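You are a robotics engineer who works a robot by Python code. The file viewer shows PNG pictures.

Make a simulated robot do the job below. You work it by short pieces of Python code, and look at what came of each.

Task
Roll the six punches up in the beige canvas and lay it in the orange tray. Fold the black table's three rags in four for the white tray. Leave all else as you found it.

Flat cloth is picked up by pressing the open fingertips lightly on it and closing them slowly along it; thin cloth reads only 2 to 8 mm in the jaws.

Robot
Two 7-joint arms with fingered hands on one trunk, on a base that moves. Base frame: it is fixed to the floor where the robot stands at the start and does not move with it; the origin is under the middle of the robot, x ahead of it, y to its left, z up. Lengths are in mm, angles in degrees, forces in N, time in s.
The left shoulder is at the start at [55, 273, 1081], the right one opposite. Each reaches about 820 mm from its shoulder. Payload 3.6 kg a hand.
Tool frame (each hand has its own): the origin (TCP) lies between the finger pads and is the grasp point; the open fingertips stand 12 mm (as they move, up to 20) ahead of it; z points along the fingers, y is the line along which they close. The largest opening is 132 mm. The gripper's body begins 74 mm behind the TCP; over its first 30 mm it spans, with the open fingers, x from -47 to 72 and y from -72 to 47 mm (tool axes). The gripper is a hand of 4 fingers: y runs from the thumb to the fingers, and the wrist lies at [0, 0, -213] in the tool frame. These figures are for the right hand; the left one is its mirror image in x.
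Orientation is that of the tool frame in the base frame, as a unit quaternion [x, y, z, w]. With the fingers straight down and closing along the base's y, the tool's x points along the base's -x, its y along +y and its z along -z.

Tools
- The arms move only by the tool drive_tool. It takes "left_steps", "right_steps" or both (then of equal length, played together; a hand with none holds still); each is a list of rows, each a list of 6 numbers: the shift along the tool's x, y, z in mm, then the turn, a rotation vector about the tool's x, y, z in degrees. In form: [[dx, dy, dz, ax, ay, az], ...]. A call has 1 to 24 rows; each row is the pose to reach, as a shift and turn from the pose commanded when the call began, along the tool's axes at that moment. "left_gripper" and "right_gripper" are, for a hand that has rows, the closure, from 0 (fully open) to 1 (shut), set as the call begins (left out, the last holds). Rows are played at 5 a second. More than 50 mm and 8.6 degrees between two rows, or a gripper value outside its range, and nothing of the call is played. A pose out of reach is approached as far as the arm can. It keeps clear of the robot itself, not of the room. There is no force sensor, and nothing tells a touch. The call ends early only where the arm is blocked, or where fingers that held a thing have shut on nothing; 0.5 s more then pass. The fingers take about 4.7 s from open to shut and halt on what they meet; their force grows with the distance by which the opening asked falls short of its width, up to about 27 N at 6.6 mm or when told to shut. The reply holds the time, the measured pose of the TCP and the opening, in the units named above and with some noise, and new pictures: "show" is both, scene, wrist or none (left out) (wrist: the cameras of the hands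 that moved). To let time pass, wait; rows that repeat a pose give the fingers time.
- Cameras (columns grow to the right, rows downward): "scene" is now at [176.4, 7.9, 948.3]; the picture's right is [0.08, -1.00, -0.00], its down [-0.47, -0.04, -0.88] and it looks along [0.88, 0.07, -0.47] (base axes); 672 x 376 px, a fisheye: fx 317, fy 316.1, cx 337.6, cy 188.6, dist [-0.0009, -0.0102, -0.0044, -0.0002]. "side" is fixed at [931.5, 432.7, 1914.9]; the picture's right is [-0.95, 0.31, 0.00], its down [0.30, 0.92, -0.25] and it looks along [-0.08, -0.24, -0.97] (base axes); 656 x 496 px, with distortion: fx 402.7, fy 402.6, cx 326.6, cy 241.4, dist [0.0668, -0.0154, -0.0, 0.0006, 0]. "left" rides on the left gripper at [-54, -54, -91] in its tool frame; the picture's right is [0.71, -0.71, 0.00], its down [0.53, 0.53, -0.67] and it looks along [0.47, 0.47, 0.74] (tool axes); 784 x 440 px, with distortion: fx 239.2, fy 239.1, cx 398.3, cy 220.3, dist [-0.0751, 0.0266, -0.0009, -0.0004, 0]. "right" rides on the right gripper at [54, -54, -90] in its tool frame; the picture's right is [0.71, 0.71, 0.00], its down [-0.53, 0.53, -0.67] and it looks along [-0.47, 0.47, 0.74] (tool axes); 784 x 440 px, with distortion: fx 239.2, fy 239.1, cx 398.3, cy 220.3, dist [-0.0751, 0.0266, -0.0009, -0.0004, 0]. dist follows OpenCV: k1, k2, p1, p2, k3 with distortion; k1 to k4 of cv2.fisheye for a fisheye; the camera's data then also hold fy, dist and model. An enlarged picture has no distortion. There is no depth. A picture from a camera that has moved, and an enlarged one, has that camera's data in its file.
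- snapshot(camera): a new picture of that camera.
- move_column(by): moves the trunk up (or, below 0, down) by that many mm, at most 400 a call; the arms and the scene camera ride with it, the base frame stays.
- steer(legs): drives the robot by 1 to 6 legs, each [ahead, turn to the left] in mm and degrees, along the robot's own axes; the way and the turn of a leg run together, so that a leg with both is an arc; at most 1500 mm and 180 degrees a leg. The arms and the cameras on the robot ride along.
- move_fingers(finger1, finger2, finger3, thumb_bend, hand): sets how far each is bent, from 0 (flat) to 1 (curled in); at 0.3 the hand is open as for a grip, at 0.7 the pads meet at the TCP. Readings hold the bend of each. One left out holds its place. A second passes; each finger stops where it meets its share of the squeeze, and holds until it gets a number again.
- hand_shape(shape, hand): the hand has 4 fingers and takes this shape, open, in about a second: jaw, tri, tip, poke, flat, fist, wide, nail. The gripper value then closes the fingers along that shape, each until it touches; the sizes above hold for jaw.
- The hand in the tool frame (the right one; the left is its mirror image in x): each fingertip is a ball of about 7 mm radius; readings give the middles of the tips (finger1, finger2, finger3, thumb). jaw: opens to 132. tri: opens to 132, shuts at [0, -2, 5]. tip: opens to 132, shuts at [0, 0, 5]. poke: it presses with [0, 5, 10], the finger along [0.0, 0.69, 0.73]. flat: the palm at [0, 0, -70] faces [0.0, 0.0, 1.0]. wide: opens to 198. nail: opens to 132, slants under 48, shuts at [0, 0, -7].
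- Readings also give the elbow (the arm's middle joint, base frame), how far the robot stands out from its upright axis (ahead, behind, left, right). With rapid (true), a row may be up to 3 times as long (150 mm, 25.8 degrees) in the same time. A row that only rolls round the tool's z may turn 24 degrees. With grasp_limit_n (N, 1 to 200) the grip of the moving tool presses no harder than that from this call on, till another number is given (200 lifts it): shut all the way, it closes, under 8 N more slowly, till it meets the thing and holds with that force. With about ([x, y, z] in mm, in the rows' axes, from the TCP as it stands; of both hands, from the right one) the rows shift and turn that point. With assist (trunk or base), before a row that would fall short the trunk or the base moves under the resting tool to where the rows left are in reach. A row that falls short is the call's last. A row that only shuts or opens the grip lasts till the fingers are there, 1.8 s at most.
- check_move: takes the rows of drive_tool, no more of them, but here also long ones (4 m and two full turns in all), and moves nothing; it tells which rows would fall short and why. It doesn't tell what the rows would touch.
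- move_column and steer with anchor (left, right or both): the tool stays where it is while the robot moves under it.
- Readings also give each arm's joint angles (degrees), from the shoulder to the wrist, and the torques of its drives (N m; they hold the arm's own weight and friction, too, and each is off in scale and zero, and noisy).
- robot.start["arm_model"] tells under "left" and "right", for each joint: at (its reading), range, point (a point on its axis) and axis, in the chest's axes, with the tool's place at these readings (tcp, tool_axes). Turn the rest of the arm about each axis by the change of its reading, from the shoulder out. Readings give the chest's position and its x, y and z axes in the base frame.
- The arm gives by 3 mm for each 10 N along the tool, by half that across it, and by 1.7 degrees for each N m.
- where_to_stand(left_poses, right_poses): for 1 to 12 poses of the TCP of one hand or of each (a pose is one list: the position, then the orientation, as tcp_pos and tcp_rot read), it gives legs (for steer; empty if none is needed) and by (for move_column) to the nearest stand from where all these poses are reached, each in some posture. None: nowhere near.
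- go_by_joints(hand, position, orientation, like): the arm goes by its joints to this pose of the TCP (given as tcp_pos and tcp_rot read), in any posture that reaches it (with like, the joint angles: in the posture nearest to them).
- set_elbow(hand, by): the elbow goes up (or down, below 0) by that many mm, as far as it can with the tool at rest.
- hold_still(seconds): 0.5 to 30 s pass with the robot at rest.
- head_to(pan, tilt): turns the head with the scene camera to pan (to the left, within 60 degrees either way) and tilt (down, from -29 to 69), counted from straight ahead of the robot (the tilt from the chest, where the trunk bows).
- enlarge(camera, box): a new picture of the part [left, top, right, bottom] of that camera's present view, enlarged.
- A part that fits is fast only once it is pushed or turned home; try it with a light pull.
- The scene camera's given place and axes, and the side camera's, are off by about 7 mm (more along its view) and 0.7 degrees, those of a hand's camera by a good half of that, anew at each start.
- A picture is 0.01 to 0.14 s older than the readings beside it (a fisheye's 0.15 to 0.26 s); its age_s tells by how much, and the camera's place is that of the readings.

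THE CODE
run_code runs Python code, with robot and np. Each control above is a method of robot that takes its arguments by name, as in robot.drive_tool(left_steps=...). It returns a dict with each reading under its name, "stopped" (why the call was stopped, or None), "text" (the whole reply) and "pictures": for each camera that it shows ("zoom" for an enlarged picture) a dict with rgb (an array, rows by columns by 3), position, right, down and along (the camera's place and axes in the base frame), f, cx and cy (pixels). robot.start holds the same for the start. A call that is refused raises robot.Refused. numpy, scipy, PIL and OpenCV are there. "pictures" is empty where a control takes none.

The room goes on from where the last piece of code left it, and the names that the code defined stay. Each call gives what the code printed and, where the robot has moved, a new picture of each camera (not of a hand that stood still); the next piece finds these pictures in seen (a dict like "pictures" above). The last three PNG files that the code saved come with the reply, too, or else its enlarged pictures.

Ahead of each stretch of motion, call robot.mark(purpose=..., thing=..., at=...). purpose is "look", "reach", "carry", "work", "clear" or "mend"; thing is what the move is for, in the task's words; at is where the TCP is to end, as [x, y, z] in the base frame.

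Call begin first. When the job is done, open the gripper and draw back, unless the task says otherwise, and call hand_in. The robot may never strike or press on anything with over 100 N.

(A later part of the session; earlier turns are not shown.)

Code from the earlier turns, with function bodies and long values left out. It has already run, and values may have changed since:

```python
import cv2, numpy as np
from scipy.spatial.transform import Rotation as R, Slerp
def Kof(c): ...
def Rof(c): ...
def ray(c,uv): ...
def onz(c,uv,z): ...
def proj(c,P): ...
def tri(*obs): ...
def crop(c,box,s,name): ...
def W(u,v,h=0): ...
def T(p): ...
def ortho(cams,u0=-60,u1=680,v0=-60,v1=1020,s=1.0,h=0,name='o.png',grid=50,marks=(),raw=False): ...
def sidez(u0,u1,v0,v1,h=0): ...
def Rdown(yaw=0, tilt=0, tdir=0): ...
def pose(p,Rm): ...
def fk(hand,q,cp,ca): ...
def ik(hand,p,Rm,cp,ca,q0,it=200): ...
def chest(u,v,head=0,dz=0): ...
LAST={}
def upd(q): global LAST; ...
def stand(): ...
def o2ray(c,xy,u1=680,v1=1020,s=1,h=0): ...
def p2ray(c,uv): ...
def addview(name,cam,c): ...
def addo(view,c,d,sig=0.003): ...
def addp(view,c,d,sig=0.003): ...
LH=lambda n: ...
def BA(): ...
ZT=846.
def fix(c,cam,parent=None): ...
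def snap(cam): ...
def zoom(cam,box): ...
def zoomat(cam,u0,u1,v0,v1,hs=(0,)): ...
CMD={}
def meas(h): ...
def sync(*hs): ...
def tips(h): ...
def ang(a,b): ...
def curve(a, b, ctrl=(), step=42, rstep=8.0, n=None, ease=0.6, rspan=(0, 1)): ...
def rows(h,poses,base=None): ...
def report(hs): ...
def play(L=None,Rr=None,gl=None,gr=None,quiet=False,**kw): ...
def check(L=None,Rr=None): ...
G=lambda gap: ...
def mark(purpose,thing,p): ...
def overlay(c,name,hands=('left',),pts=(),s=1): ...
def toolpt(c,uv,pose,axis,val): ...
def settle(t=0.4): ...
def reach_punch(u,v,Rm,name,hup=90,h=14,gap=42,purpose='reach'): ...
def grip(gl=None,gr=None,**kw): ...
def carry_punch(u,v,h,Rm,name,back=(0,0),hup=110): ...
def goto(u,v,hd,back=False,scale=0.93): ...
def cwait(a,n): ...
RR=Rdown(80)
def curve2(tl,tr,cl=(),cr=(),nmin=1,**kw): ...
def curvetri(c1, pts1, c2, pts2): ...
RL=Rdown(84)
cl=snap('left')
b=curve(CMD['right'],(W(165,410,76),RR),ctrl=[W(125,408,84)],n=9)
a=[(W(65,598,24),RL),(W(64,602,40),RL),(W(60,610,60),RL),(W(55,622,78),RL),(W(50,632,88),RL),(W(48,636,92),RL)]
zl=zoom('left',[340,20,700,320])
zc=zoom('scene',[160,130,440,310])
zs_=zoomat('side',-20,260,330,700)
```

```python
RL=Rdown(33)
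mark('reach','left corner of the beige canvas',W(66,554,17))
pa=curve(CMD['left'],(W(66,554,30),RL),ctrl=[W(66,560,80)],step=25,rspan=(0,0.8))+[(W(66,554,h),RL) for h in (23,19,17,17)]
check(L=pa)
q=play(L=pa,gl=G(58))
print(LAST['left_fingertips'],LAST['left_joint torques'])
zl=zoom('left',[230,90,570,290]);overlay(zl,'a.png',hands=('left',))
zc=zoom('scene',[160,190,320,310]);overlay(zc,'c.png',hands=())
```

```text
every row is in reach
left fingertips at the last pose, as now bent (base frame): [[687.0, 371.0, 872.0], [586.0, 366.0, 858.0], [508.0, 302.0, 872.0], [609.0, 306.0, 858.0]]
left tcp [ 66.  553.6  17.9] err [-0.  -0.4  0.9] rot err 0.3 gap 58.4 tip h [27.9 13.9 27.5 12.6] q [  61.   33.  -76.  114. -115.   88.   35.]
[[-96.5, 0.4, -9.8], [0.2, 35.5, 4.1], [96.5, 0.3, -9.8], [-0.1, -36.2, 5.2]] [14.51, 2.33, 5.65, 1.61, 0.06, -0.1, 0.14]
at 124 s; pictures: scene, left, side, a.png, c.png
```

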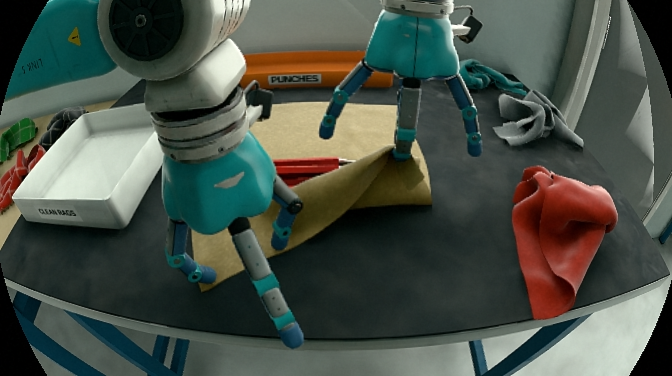

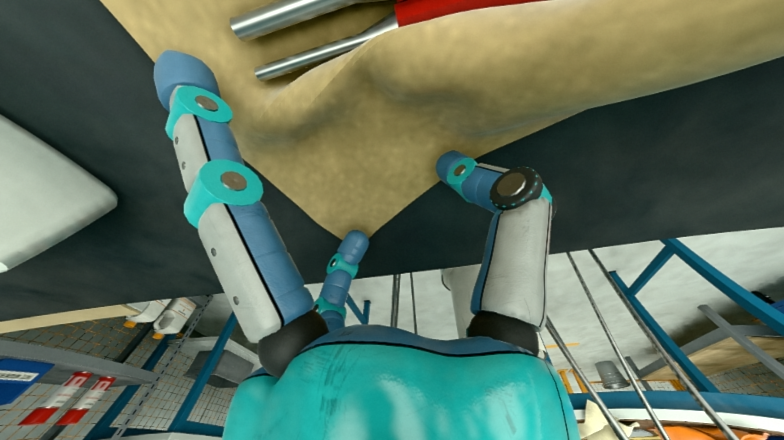

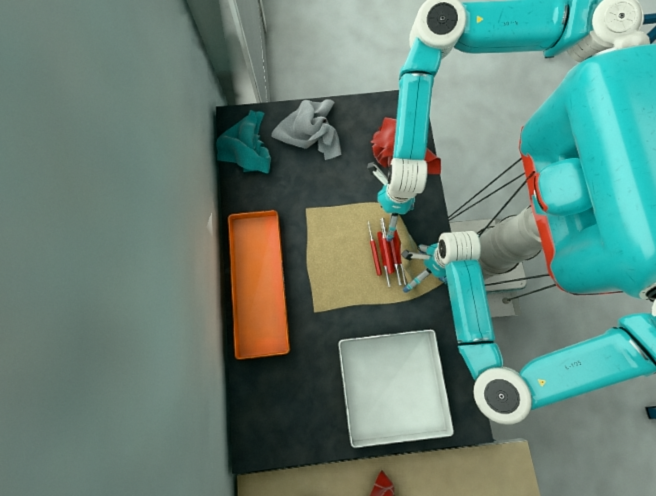

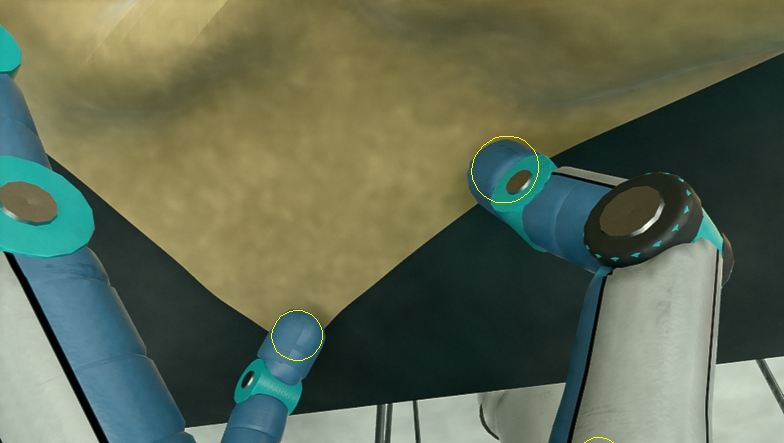

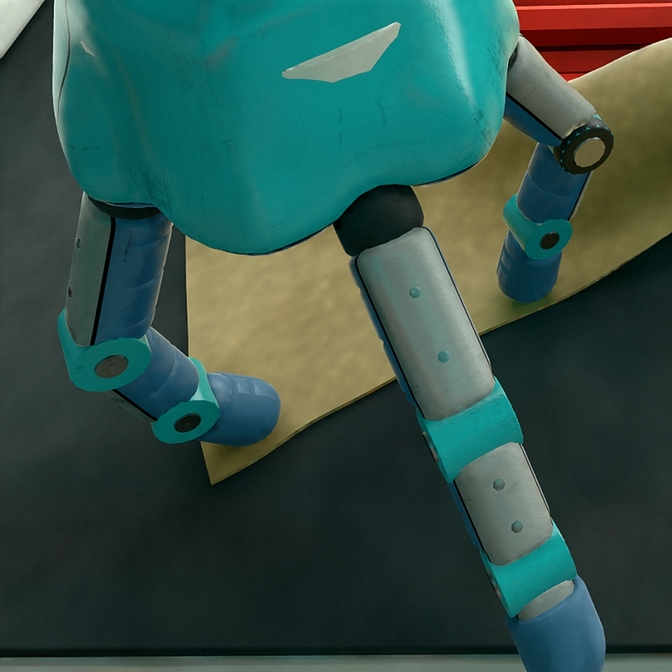

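```python
def play_ns(*a,**k):
    try: return play(*a,**k)
    except RuntimeError as e: print(e)
q=play(L=[(W(66,554,16.2),RL)]*2)
print(LAST['left_fingertips'],LAST['left_joint torques'])
q=play_ns(L=[CMD['left']],gl=G(44),grasp_limit_n=5)
print(LAST['t'],LAST['left_fingertips'],LAST['left_joint torques'])
zl=zoom('left',[230,90,570,290]);overlay(zl,'a.png',hands=('left',))
zc=zoom('scene',[160,190,320,310]);overlay(zc,'c.png',hands=())
```

```text
left tcp [ 66.  553.5  17.8] err [-0.  -0.5  1.6] rot err 0.3 gap 58.4 tip h [27.8 13.8 27.4 12.5] q [  61.   33.  -76.  114. -115.   88.   35.]
[[-96.5, 0.4, -9.8], [0.2, 35.5, 4.1], [96.5, 0.3, -9.8], [-0.1, -36.2, 5.2]] [14.12, 2.17, 5.45, 1.53, -0.01, -0.19, 0.14]
STOPPED: stopped in row 1 (left hand): the held thing left the tool; the commanded pose is now the measured one
left tcp [ 65.  554.1  18.4] err [-1.   0.1  2.2] rot err 0.2 gap 44.8 tip h [28.4 13.  28.  13.1] q [  61.   34.  -76.  115. -115.   88.   35.]
t: 126.5
left_tcp_pos: [596.9, 336.8, 864.4]
left_tcp_rot: [-0.185, 0.983, 0.0, 0.001]
left_finger_gap: 44.8
left_shape: tip
left_bend: [0.05, 0.57, 0.05, 0.55]
left_fingertips: [[-96.5, 0.4, -9.8], [0.2, 28.4, 5.4], [96.5, 0.3, -9.8], [0.6, -31.9, 5.3]]
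left_joint angles: [60.7, 33.6, -76.0, 114.7, -115.3, 88.4, 35.3]
left_joint torques: [14.69, 3.03, 5.97, 1.29, -0.12, 0.04, 0.08]
left_elbow: [639.8, 621.9, 1100.1]
right_tcp_pos: [664.4, 175.9, 924.1]
right_tcp_rot: [-0.561, 0.828, 0.0, -0.001]
right_finger_gap: 7.2
right_shape: tip
right_bend: [0.27, 0.62, 0.28, 0.7]
right_fingertips: [[76.
stopped: stopped in row 1 (left hand): the held thing left the tool; the commanded pose is now the measured one
126.5 [[-96.5, 0.4, -9.8], [0.2, 28.4, 5.4], [96.5, 0.3, -9.8], [0.6, -31.9, 5.3]] [14.69, 3.03, 5.97, 1.29, -0.12, 0.04, 0.08]
at 127 s; pictures: scene, left, side, a.png, c.png
```

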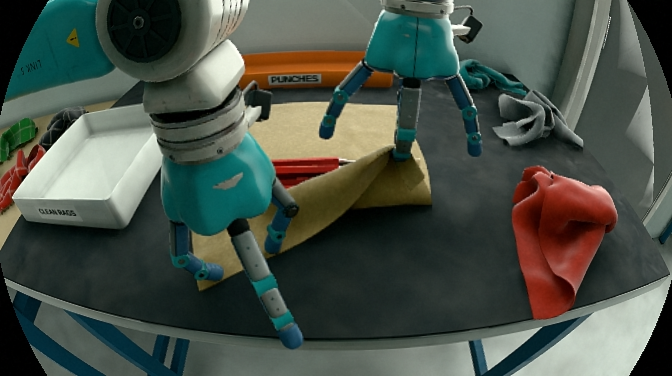

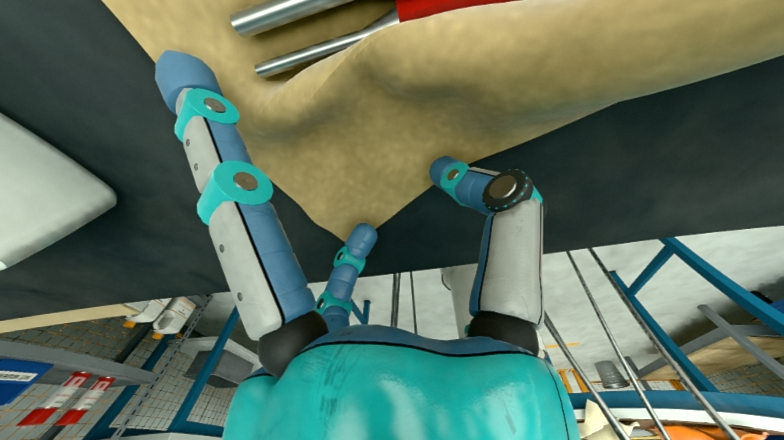

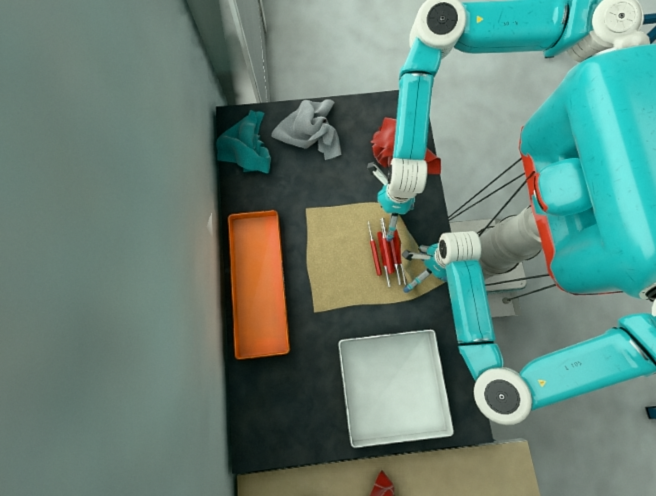

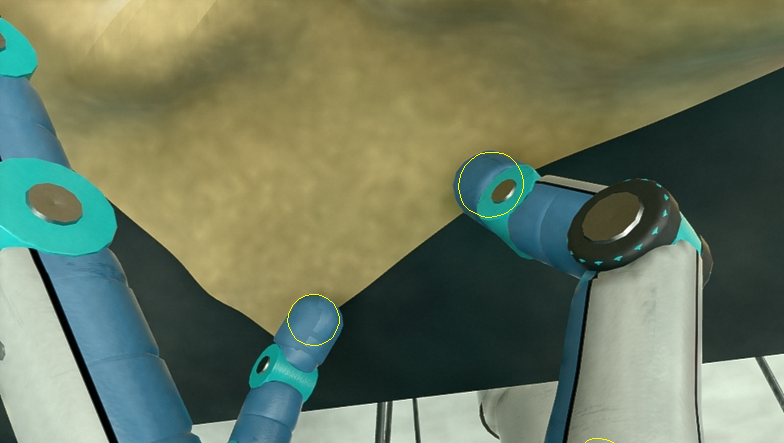

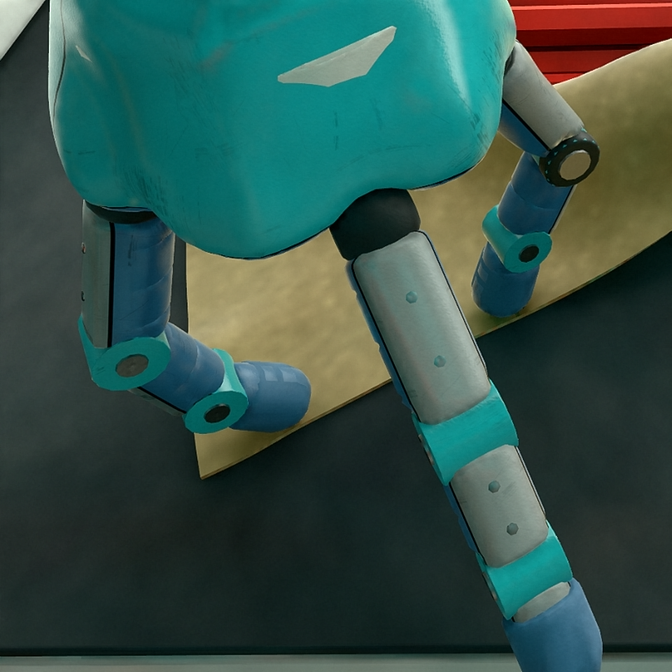

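```python
sync('left')
RLt=Rdown(33)*R.from_rotvec([np.radians(1.0),0,0])
print(T(W(65,554,14.5)+RLt.apply(np.array(LAST['left_fingertips'])))[:,2])
q=play(L=[(W(65,554,14.5),RLt)]*2)
print(LAST['left_fingertips'],LAST['left_joint torques'])
q=play_ns(L=[CMD['left']],gl=G(28),grasp_limit_n=200)
print(LAST['t'],LAST['left_fingertips'],LAST['left_joint torques'])
zl=zoom('left',[230,90,570,290]);overlay(zl,'a.png',hands=('left',))
zc=zoom('scene',[160,190,320,310]);overlay(zc,'c.png',hands=())
```

```text
[24.3  8.6 24.3  9.8]
left tcp [ 65.7 553.2  17.8] err [ 0.7 -0.8  3.3] rot err 0.2 gap 46.0 tip h [27.5 12.2 27.7 12.3] q [  60.   34.  -76.  115. -116.   88.   35.]
[[-96.5, 0.4, -9.8], [0.2, 29.9, 5.1], [96.5, 0.3, -9.8], [0.0, -30.1, 6.0]] [12.13, 2.63, 3.86, 0.62, 0.02, -0.02, 0.04]
STOPPED: stopped in row 1 (left hand): the held thing left the tool; the commanded pose is now the measured one
left tcp [ 65.4 553.2  15.8] err [ 0.4 -0.8  1.3] rot err 0.3 gap 29.6 tip h [26.  12.9 25.9 13.6] q [  60.   34.  -76.  115. -116.   87.   35.]
t: 129.0
left_tcp_pos: [597.1, 335.8, 861.8]
left_tcp_rot: [-0.185, 0.983, -0.009, 0.0]
left_finger_gap: 29.6
left_shape: tip
left_bend: [0.06, 0.65, 0.05, 0.61]
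left_fingertips: [[-96.0, -0.1, -10.5], [-0.2, 16.5, 2.6], [96.5, 0.3, -9.8], [0.3, -18.8, 2.5]]
left_joint angles: [60.2, 34.0, -76.0, 115.0, -116.2, 87.3, 35.0]
left_joint torques: [13.0, 3.32, 4.31, 1.07, 0.04, 0.15, 0.15]
left_elbow: [638.2, 624.9, 1098.1]
right_tcp_pos: [664.3, 175.7, 924.2]
right_tcp_rot: [-0.561, 0.828, 0.0, -0.001]
right_finger_gap: 7.2
right_shape: tip
right_bend: [0.27, 0.62, 0.28, 0.7]
right_fingertips: [[7
stopped: stopped in row 1 (left hand): the held thing left the tool; the commanded pose is now the measured one
129.0 [[-96.0, -0.1, -10.5], [-0.2, 16.5, 2.6], [96.5, 0.3, -9.8], [0.3, -18.8, 2.5]] [13.0, 3.32, 4.31, 1.07, 0.04, 0.15, 0.15]
at 129 s; pictures: scene, left, side, a.png, c.png
```

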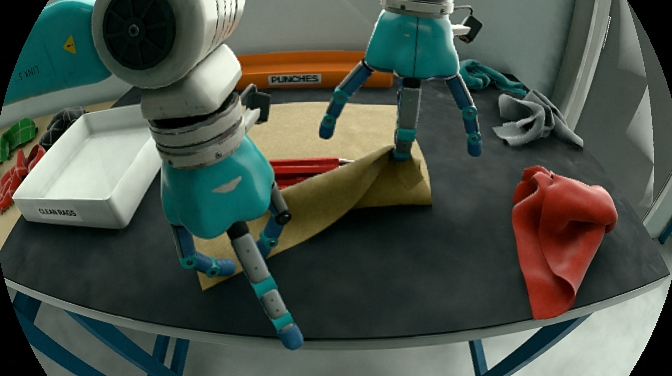

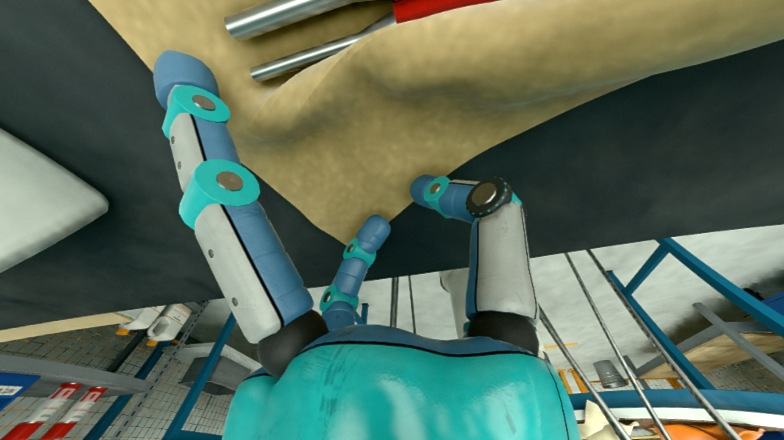

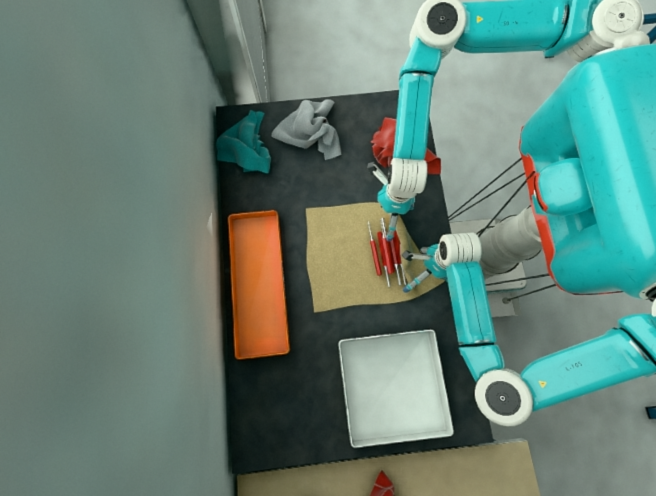

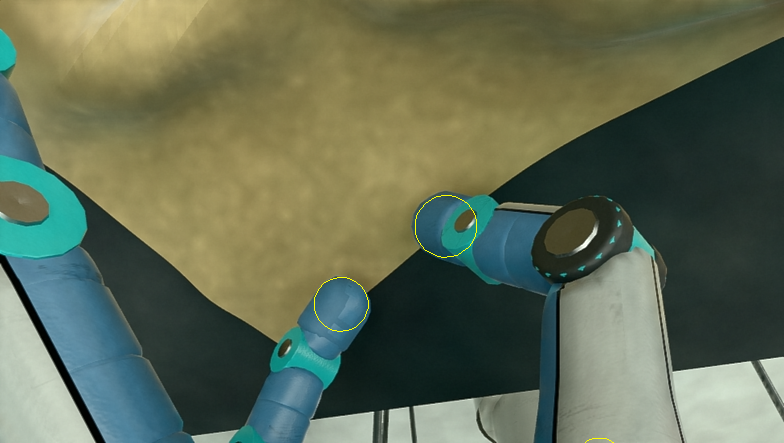

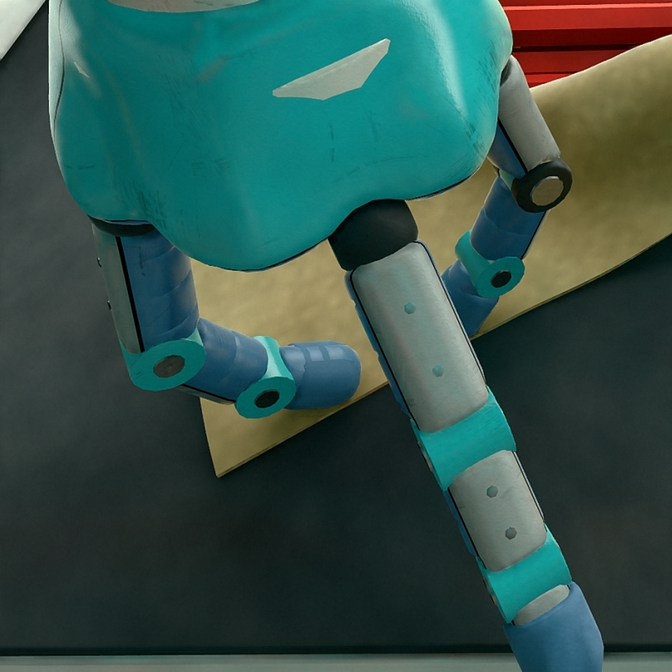

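```python
sync('left')
RL=Rdown(95)
mark('mend','left corner of the beige canvas',W(86,556,16))
pa=[(W(65,553,24),CMD['left'][1]),(W(66,553,36),CMD['left'][1])]
pa+=curve(pa[-1],(W(86,556,44),RL),ctrl=[W(72,556,62)],rstep=20,ease=0.3)
check(L=pa)
q=play(L=pa,gl=G(55))
print(T(tips('left')))
zl=zoom('left',[280,60,640,300]);overlay(zl,'a.png',hands=('left',))
zc=zoom('scene',[160,150,400,310]);overlay(zc,'c.png',hands=())
```

```text
every row is in reach
left fingertips at the last pose, as now bent (base frame): [[629.0, 430.0, 898.0], [602.0, 337.0, 885.0], [606.0, 240.0, 896.0], [636.0, 333.0, 885.0]]
Traceback (most recent call last):
  File "code52", line 8, in <module>
    q=play(L=pa,gl=G(55))
  File "code12", line 56, in play
    q=upd(robot.drive_tool(**a,**kw))
          ~~~~~~~~~~~~~~~~^^^^^^^^^^
Refused: row 3 steps farther than a row can; nothing moved
at 129 s; pictures: scene, side
```

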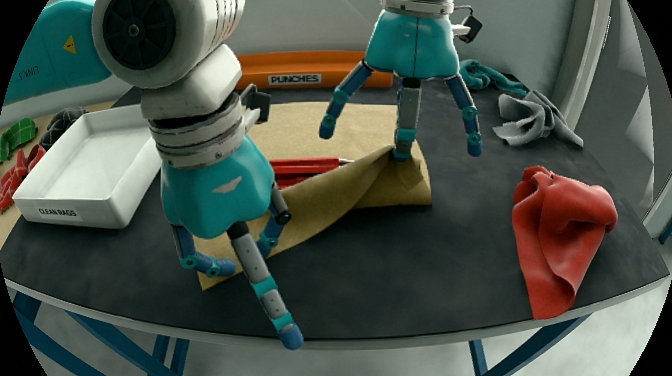

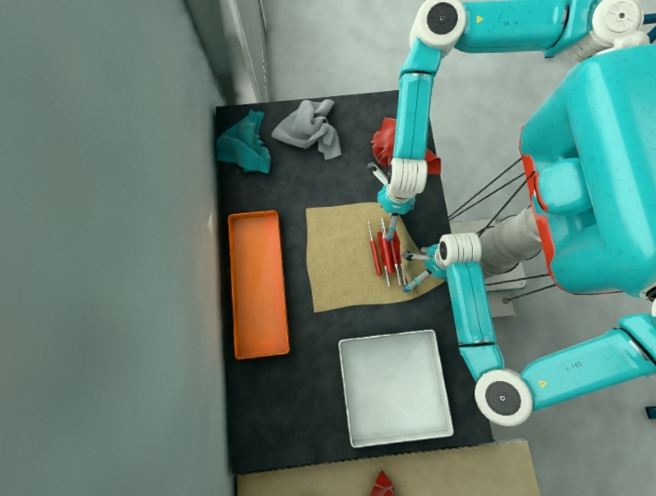

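```python
pa=[(W(65,553,24),CMD['left'][1]),(W(66,553,36),CMD['left'][1])]
pa+=curve(pa[-1],(W(86,556,44),RL),ctrl=[W(72,556,62)],ease=0.1)
q=play(L=pa,gl=G(55))
print(T(tips('left')))
zl=zoom('left',[280,60,640,300]);overlay(zl,'a.png',hands=('left',))
zc=zoom('scene',[160,150,400,310]);overlay(zc,'c.png',hands=())
```

```text
left tcp [ 86.2 556.6  42. ] err [ 0.2  0.6 -2. ] rot err 0.3 gap 54.8 tip h [52.6 36.  51.7 36.1] q [  56.   32.  -65.  113. -116.   97.   91.]
[[ 77.8 652.3  52.6]
 [ 51.9 553.7  36. ]
 [ 94.5 460.5  51.7]
 [120.1 559.2  36.1]]
at 131 s; pictures: scene, left, side, a.png, c.png
```

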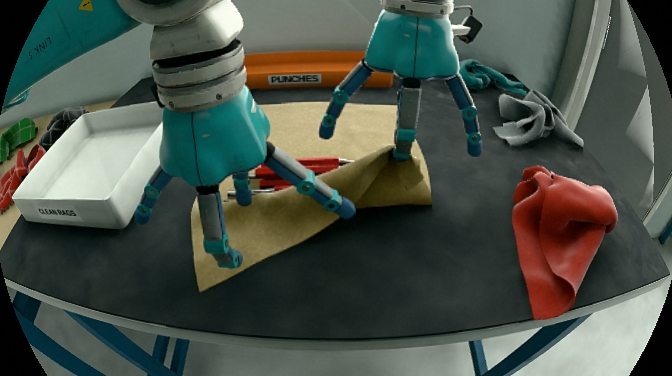

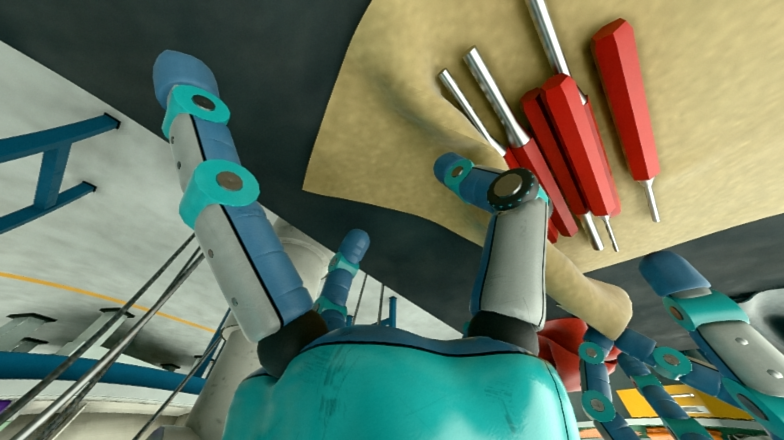

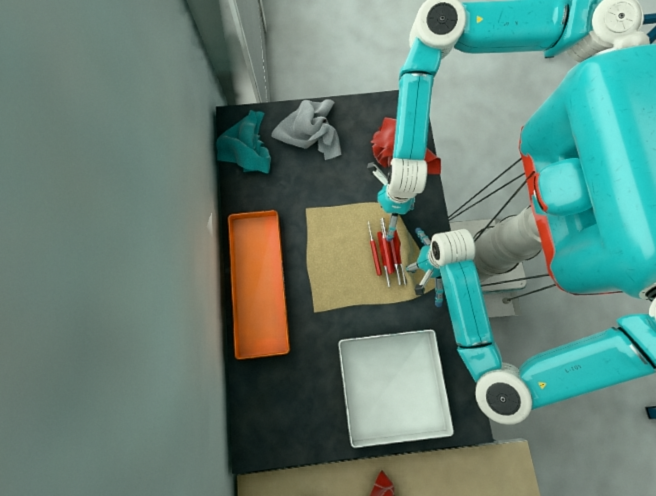

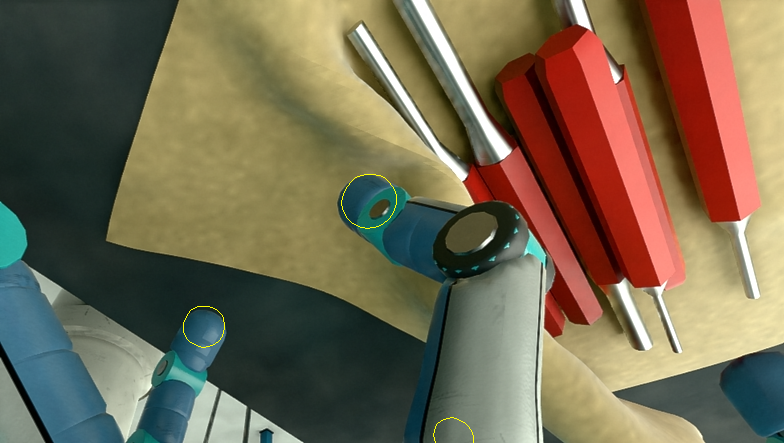

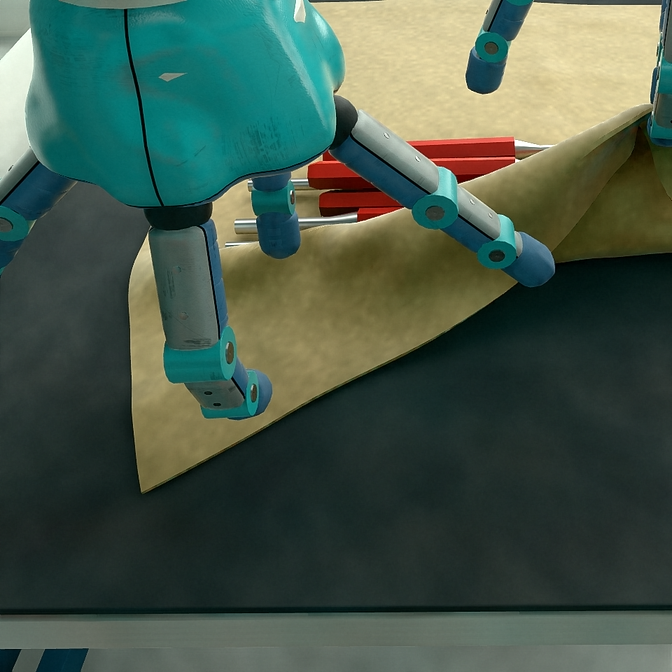

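```python
_=curvetri(zc,[(141,492),(200,462),(260,430),(320,398),(380,366),(440,335),(480,310),(515,286)],zl,[(106,240),(160,254),(220,267),(280,280),(320,290),(370,313),(422,339),(520,400)])
print(T(onz(zl,(250,110),ZT+12)),T(onz(zl,(355,30),ZT+13)))
```

```text
(141, 492) [ 30.8 590.2   5.9] [0.8, 0.8]
(200, 462) [ 41.  574.5   6.4] [0.0, 0.0]
(260, 430) [ 53.  557.1   6.6] [0.1, 0.1]
(320, 398) [ 66.  538.5   6.7] [0.1, 0.1]
(380, 366) [ 79.5 518.2   7.6] [0.1, 0.1]
(440, 335) [ 90.6 496.1  12.1] [0.1, 0.1]
(480, 310) [ 98.7 481.   16.7] [0.1, 0.1]
(515, 286) [105.7 467.5  22.6] [0.2, 0.2]
[105.3 591.1  12. ] [138.5 588.9  13. ]
at 131 s; pictures: none, as the robot has not moved
```

```python
sync('left')
RL=Rdown(100)
q=play(L=[(W(86,557.5,33),RL),(W(86,557.5,24),RL),(W(86,557.5,18),RL),(W(86,557.5,14),RL),(W(86,557.5,14),RL)])
print(T(tips('left')),LAST['left_joint torques'])
zl=zoom('left',[230,90,570,290]);overlay(zl,'b.png',hands=('left',))
a=[(W(86+2.6*(i+1),557.5+0.46*(i+1),14),RL) for i in range(4)]
q=play_ns(L=a,gl=G(32))
print(T(tips('left')),LAST['left_fingertips'],LAST['left_joint torques'])
zl=zoom('left',[230,90,570,290]);overlay(zl,'a.png',hands=('left',))
zc=zoom('scene',[160,170,340,310]);overlay(zc,'c.png',hands=())
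```

```text
left tcp [ 85.7 557.7  17.5] err [-0.3  0.2  3.5] rot err 0.0 gap 55.6 tip h [28.  12.6 27.3 11.7] q [  54.   31.  -67.  111. -119.   95.   94.]
[[ 69.3 652.2  28. ]
 [ 51.  551.6  12.6]
 [102.1 462.6  27.3]
 [119.3 563.1  11.7]] [11.84, 2.67, 4.16, 1.35, -0.15, -0.3, 0.11]
left tcp [ 96.5 558.4  14.7] err [ 0.1 -0.9  0.7] rot err 0.0 gap 13.6 tip h [16.4 18.5 13.7 13.7] q [  54.   31.  -66.  109. -119.   94.   92.]
[[ 82.2 641.9  16.4]
 [ 94.6 558.6  18.5]
 [110.8 476.   13.7]
 [106.6 560.5  13.7]] [[-84.7, -0.3, -1.7], [-0.5, 1.9, -3.8], [83.6, 0.2, 1.0], [-0.3, -10.3, 1.0]] [14.1, 4.25, 4.85, 1.72, 0.03, 0.27, 0.11]
at 134 s; pictures: scene, left, side, b.png, a.png, c.png
```

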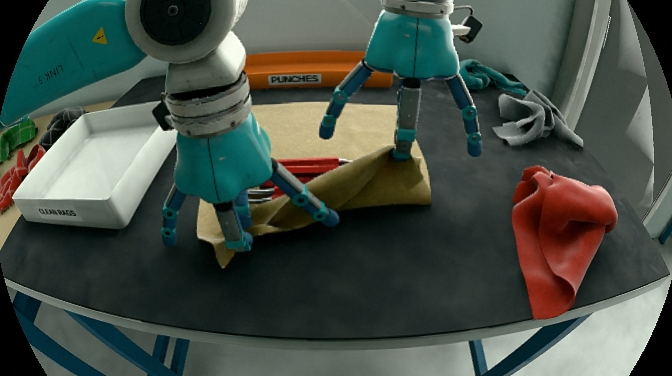

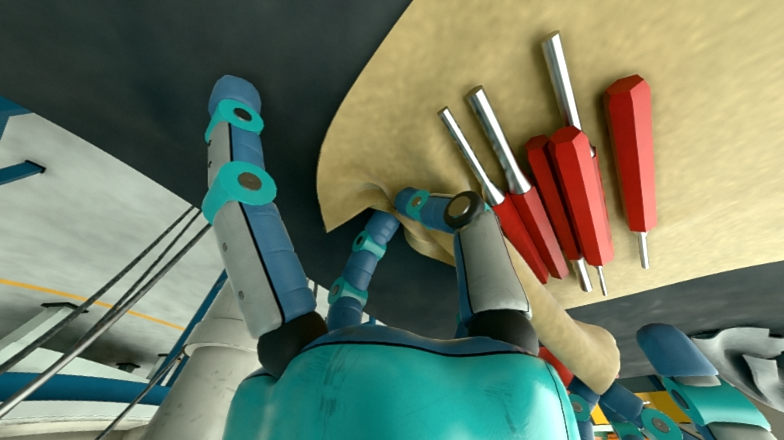

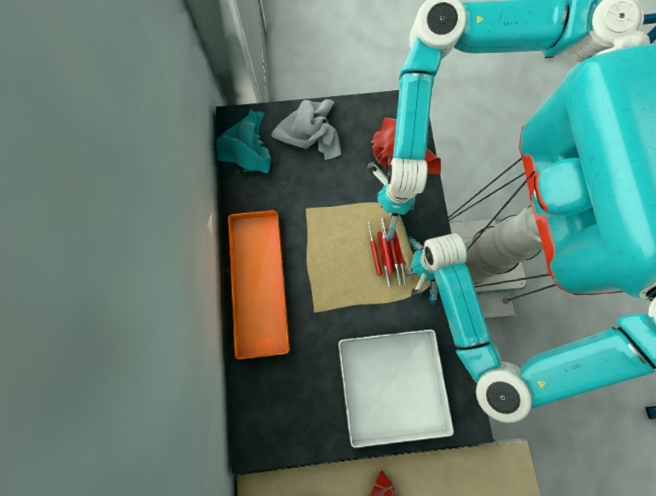

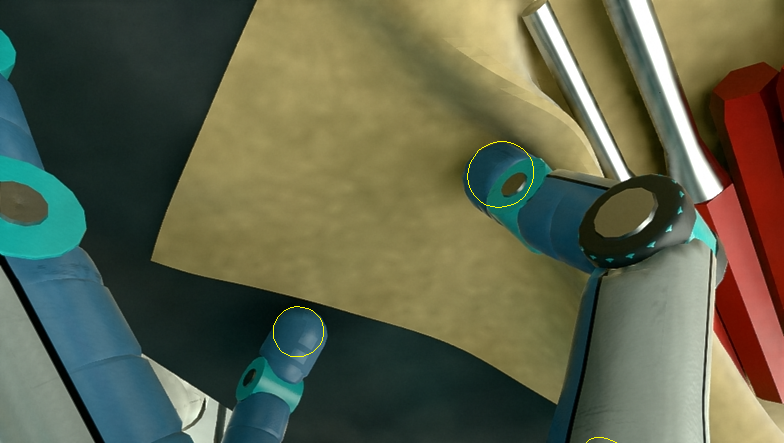

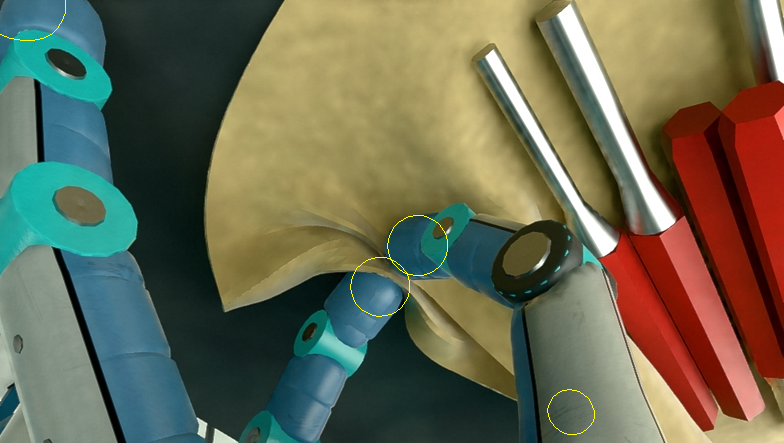

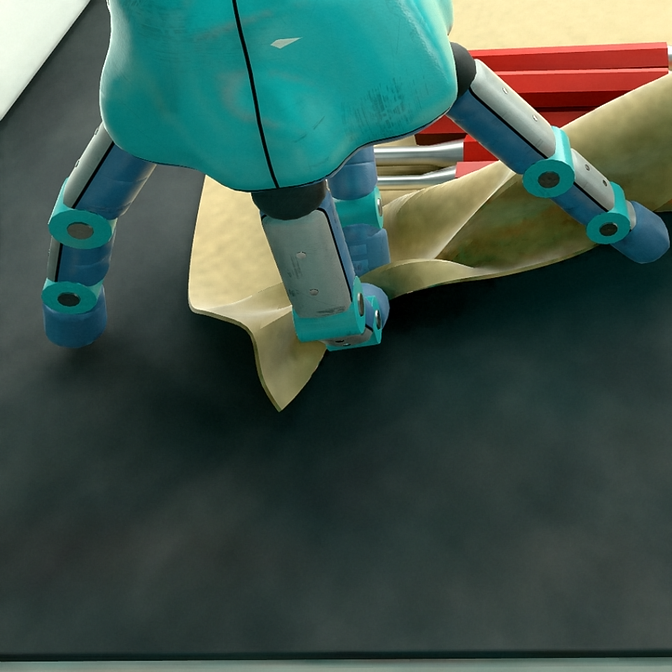

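```python
q=play_ns(L=[CMD['left']],gl=1)
print(LAST['left_fingertips'])
mark('work','fold the beige canvas over the punches',W(190,500,47))
RL=Rdown(86)
a=curve(CMD['left'],(W(172,587,48),RL),ctrl=[W(98,562,52),W(135,580,68)],n=11)
b=curve(CMD['right'],(W(203,408,48),RR),ctrl=[W(165,410,78),W(190,409,72)],n=11)
q=play_ns(L=a,Rr=b)
print(LAST['left_fingertips'],LAST['right_fingertips'])
zl=zoom('left',[230,90,570,290]);overlay(zl,'a.png',hands=())
zr=zoom('right',[230,90,570,290]);overlay(zr,'b.png',hands=())
zc=zoom('scene',[170,110,450,250]);overlay(zc,'c.png',hands=())
```

```text
left tcp [ 97.5 558.8  15.6] err [ 1.1 -0.5  1.6] rot err 0.1 gap 8.0 tip h [13.6 12.6 16.8 13. ] q [  54.   31.  -66.  109. -119.   94.   92.]
[[-81.8, 0.3, 1.9], [0.6, 6.8, 3.0], [85.7, -0.1, -1.1], [0.0, -5.5, 2.6]]
left tcp [171.3 586.7  47.6] err [-0.7 -0.3 -0.4] rot err 0.4 gap 8.0 tip h [43.9 44.6 42.7 45. ] q [  61.   35.  -64.   98. -112.   92.   66.]
right tcp [201.7 409.   50.1] err [-1.3  1.   2.1] rot err 0.2 gap 7.2 tip h [46.4 44.8 46.6 52. ] q [ 84.  25. -90.  80. -91.  72.  81.]
[[-76.1, -0.6, 4.0], [0.6, 6.8, 3.0], [74.5, -1.0, 4.6], [0.0, -5.5, 2.6]] [[76.1, -0.2, 3.8], [0.1, 19.7, 5.3], [-75.0, -0.2, 3.4], [0.1, 11.3, -1.9]]
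at 139 s; pictures: scene, right, left, side, a.png, b.png, c.png
```

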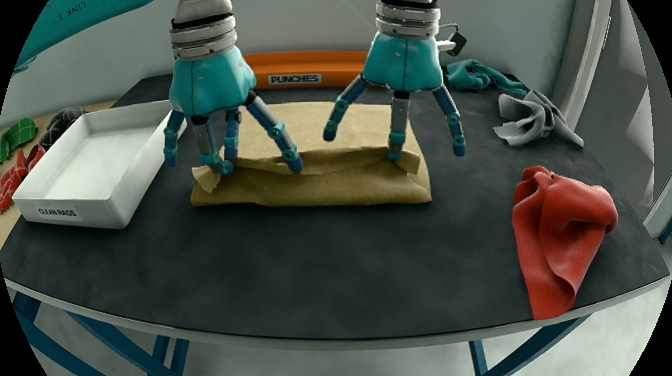

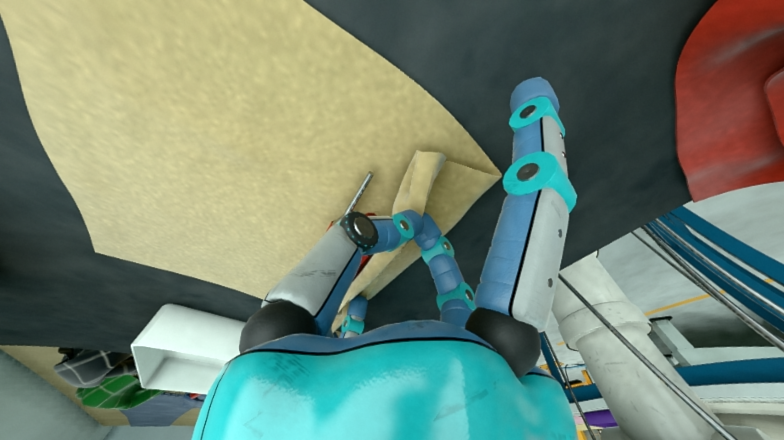

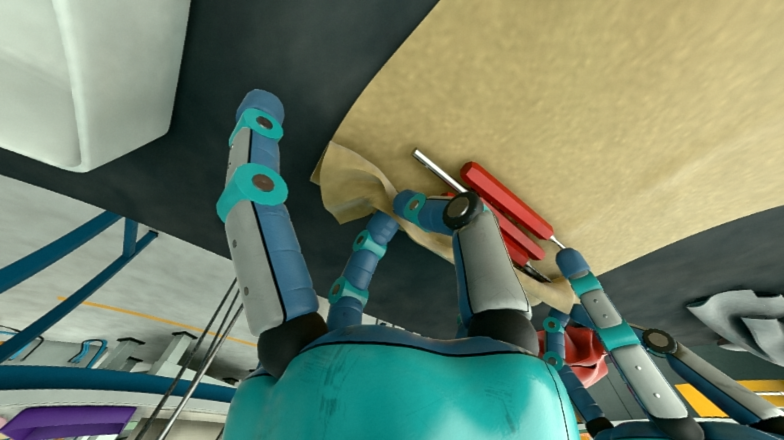

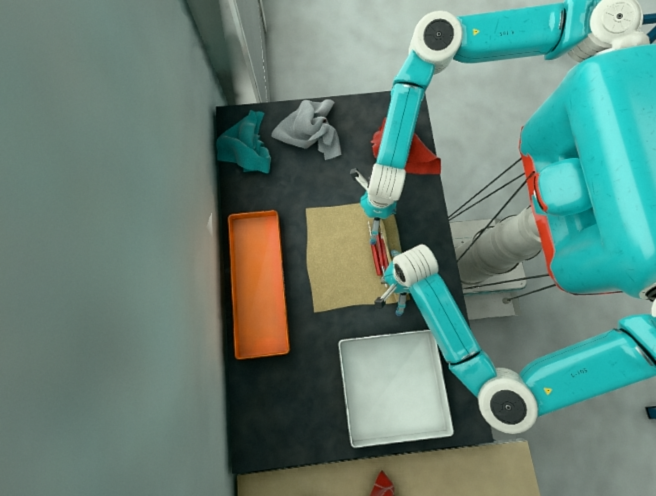

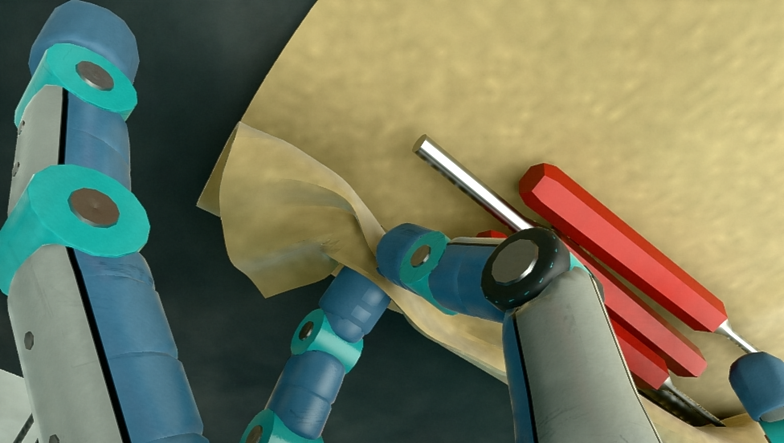

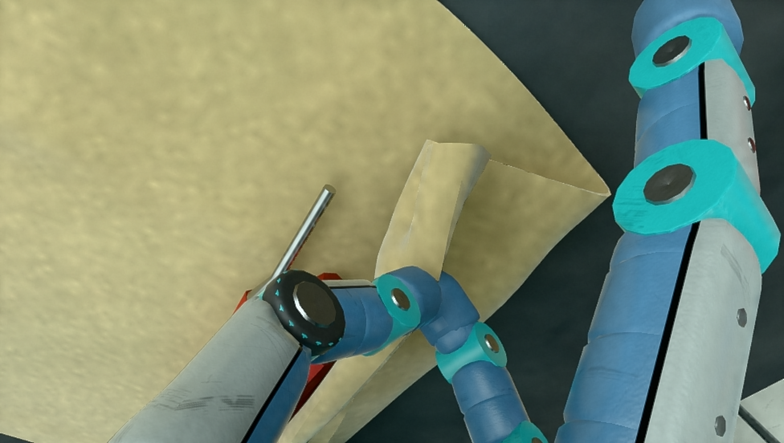

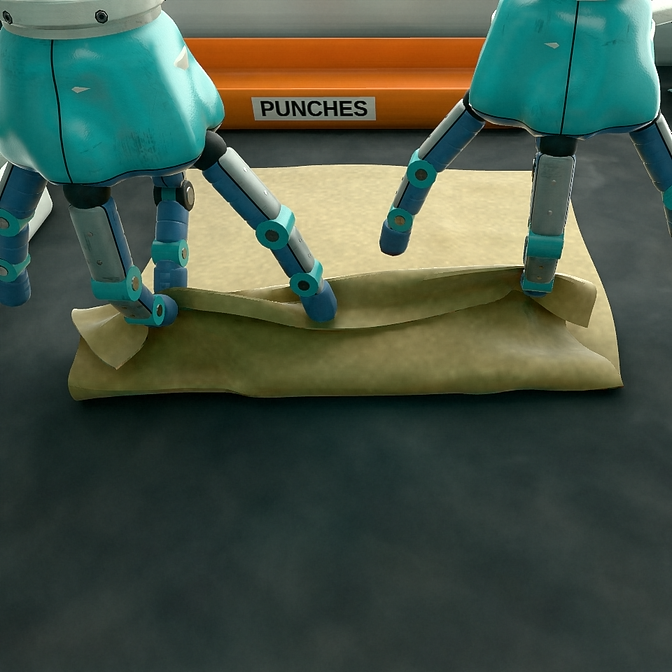

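```python
a=curve(CMD['left'],(W(208,588,45),RL),ctrl=[W(190,587,52)],n=6)
b=curve(CMD['right'],(W(230,408,43),RR),ctrl=[W(218,408,50)],n=6)
q=play_ns(L=a,Rr=b)
print(LAST['left_fingertips'],LAST['right_fingertips'])
zl=zoom('left',[230,90,630,330]);overlay(zl,'a.png',hands=())
zr=zoom('right',[200,90,600,330]);overlay(zr,'b.png',hands=())
zc=zoom('scene',[170,110,450,250]);overlay(zc,'c.png',hands=())
```

```text
left tcp [207.5 587.4  45.1] err [-0.5 -0.6  0.1] rot err 0.4 gap 8.0 tip h [41.4 42.1 40.2 42.5] q [  63.   33.  -63.   88. -111.   90.   60.]
right tcp [229.7 409.2  45.3] err [-0.3  1.2  2.3] rot err 0.2 gap 7.2 tip h [41.6 40.  41.8 47.2] q [ 84.  22. -89.  71. -89.  72.  74.]
[[-76.1, -0.6, 4.0], [0.6, 6.8, 3.0], [74.5, -1.0, 4.6], [0.0, -5.5, 2.6]] [[76.1, -0.2, 3.8], [0.1, 19.7, 5.3], [-75.0, -0.2, 3.4], [0.1, 11.3, -1.9]]
at 141 s; pictures: scene, right, left, side, a.png, b.png, c.png
```

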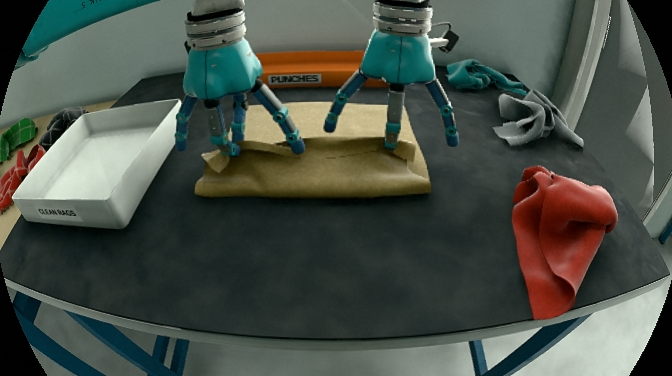

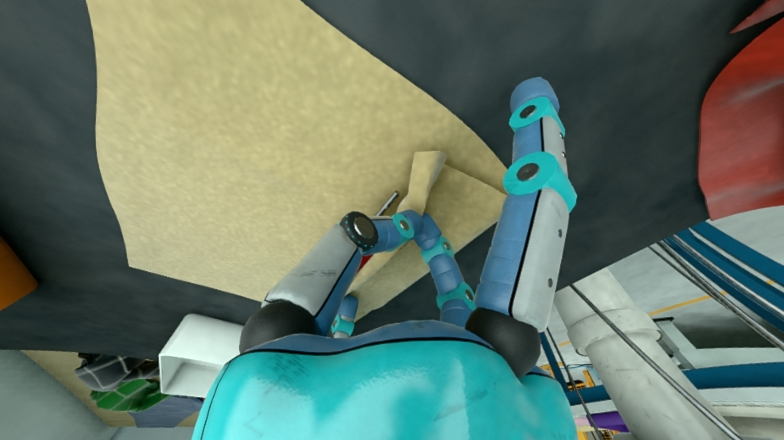

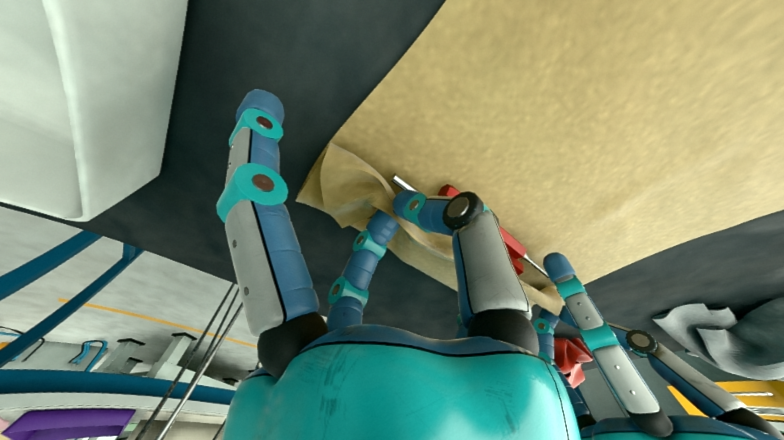

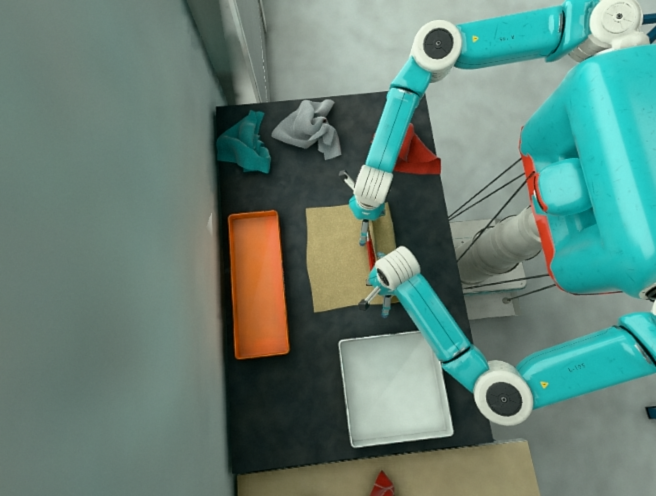

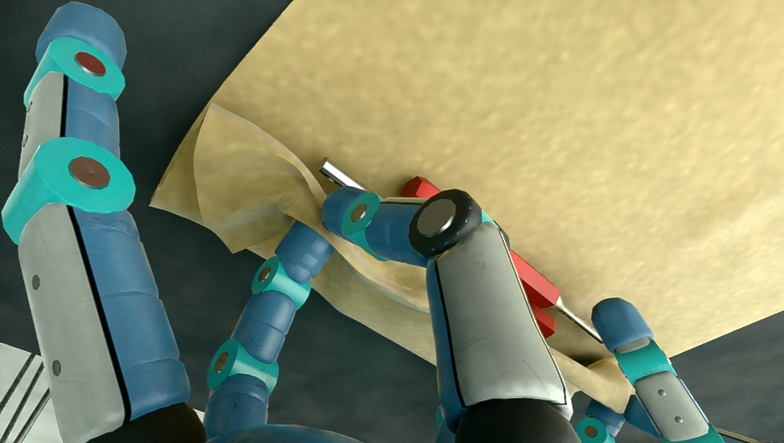

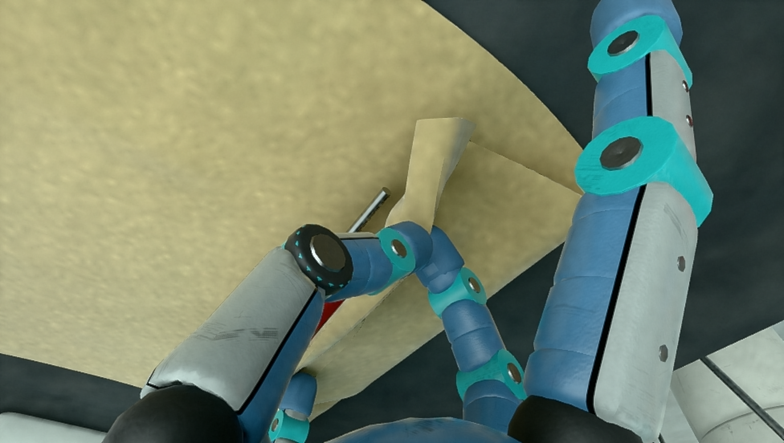

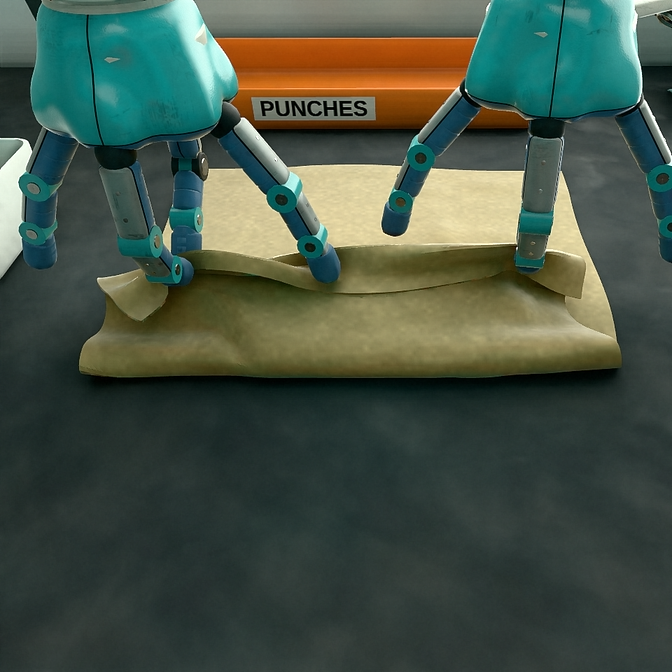

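```python
print('front pin R',T(onz(zr,(386,191),ZT+13)),'front butt L',T(onz(zl,(412,186),ZT+13)),'pin L',T(onz(zl,(326,165),ZT+13)))
print('fold',[T(onz(zc,x,ZT+4)) for x in[(82,374),(350,378),(620,368)]])
mark('clear','hem of the beige canvas',W(262,500,70))
a=[(W(208+d,588,h),RL) for d,h in[(2,44),(6,43),(12,42),(20,41),(30,41),(42,43),(54,50),(62,62),(66,76),(66,86)]]
b=[(W(230+d,408,h),RR) for d,h in[(1,42),(3,41),(7,40),(14,40),(22,40),(32,42),(42,50),(48,62),(50,76),(50,86)]]
q=play_ns(L=a,Rr=b,gl=G(36),gr=G(36))
zl=zoom('left',[230,90,630,330]);overlay(zl,'a.png',hands=())
zr=zoom('right',[200,90,600,330]);overlay(zr,'b.png',hands=())
zc=zoom('scene',[170,110,450,250]);overlay(zc,'c.png',hands=())
```

```text
front pin R [224.8 417.9  13. ] front butt L [221.2 560.7  13. ] pin L [207.7 589.8  13. ]
fold [array([157.8, 635. ,   4. ]), array([154. , 499.5,   4. ]), array([160.4, 362.3,   4. ])]
left tcp [273.8 587.2  86.6] err [-0.2 -0.8  0.6] rot err 0.5 gap 36.0 tip h [96.6 81.3 94.4 82.4] q [  71.   28.  -62.   71. -107.   92.   49.]
right tcp [279.6 409.3  88.3] err [-0.4  1.3  2.3] rot err 0.3 gap 36.4 tip h [97.6 83.7 96.3 83.7] q [ 87.  18. -86.  56. -85.  78.  63.]
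at 143 s; pictures: scene, right, left, side, a.png, b.png, c.png
```

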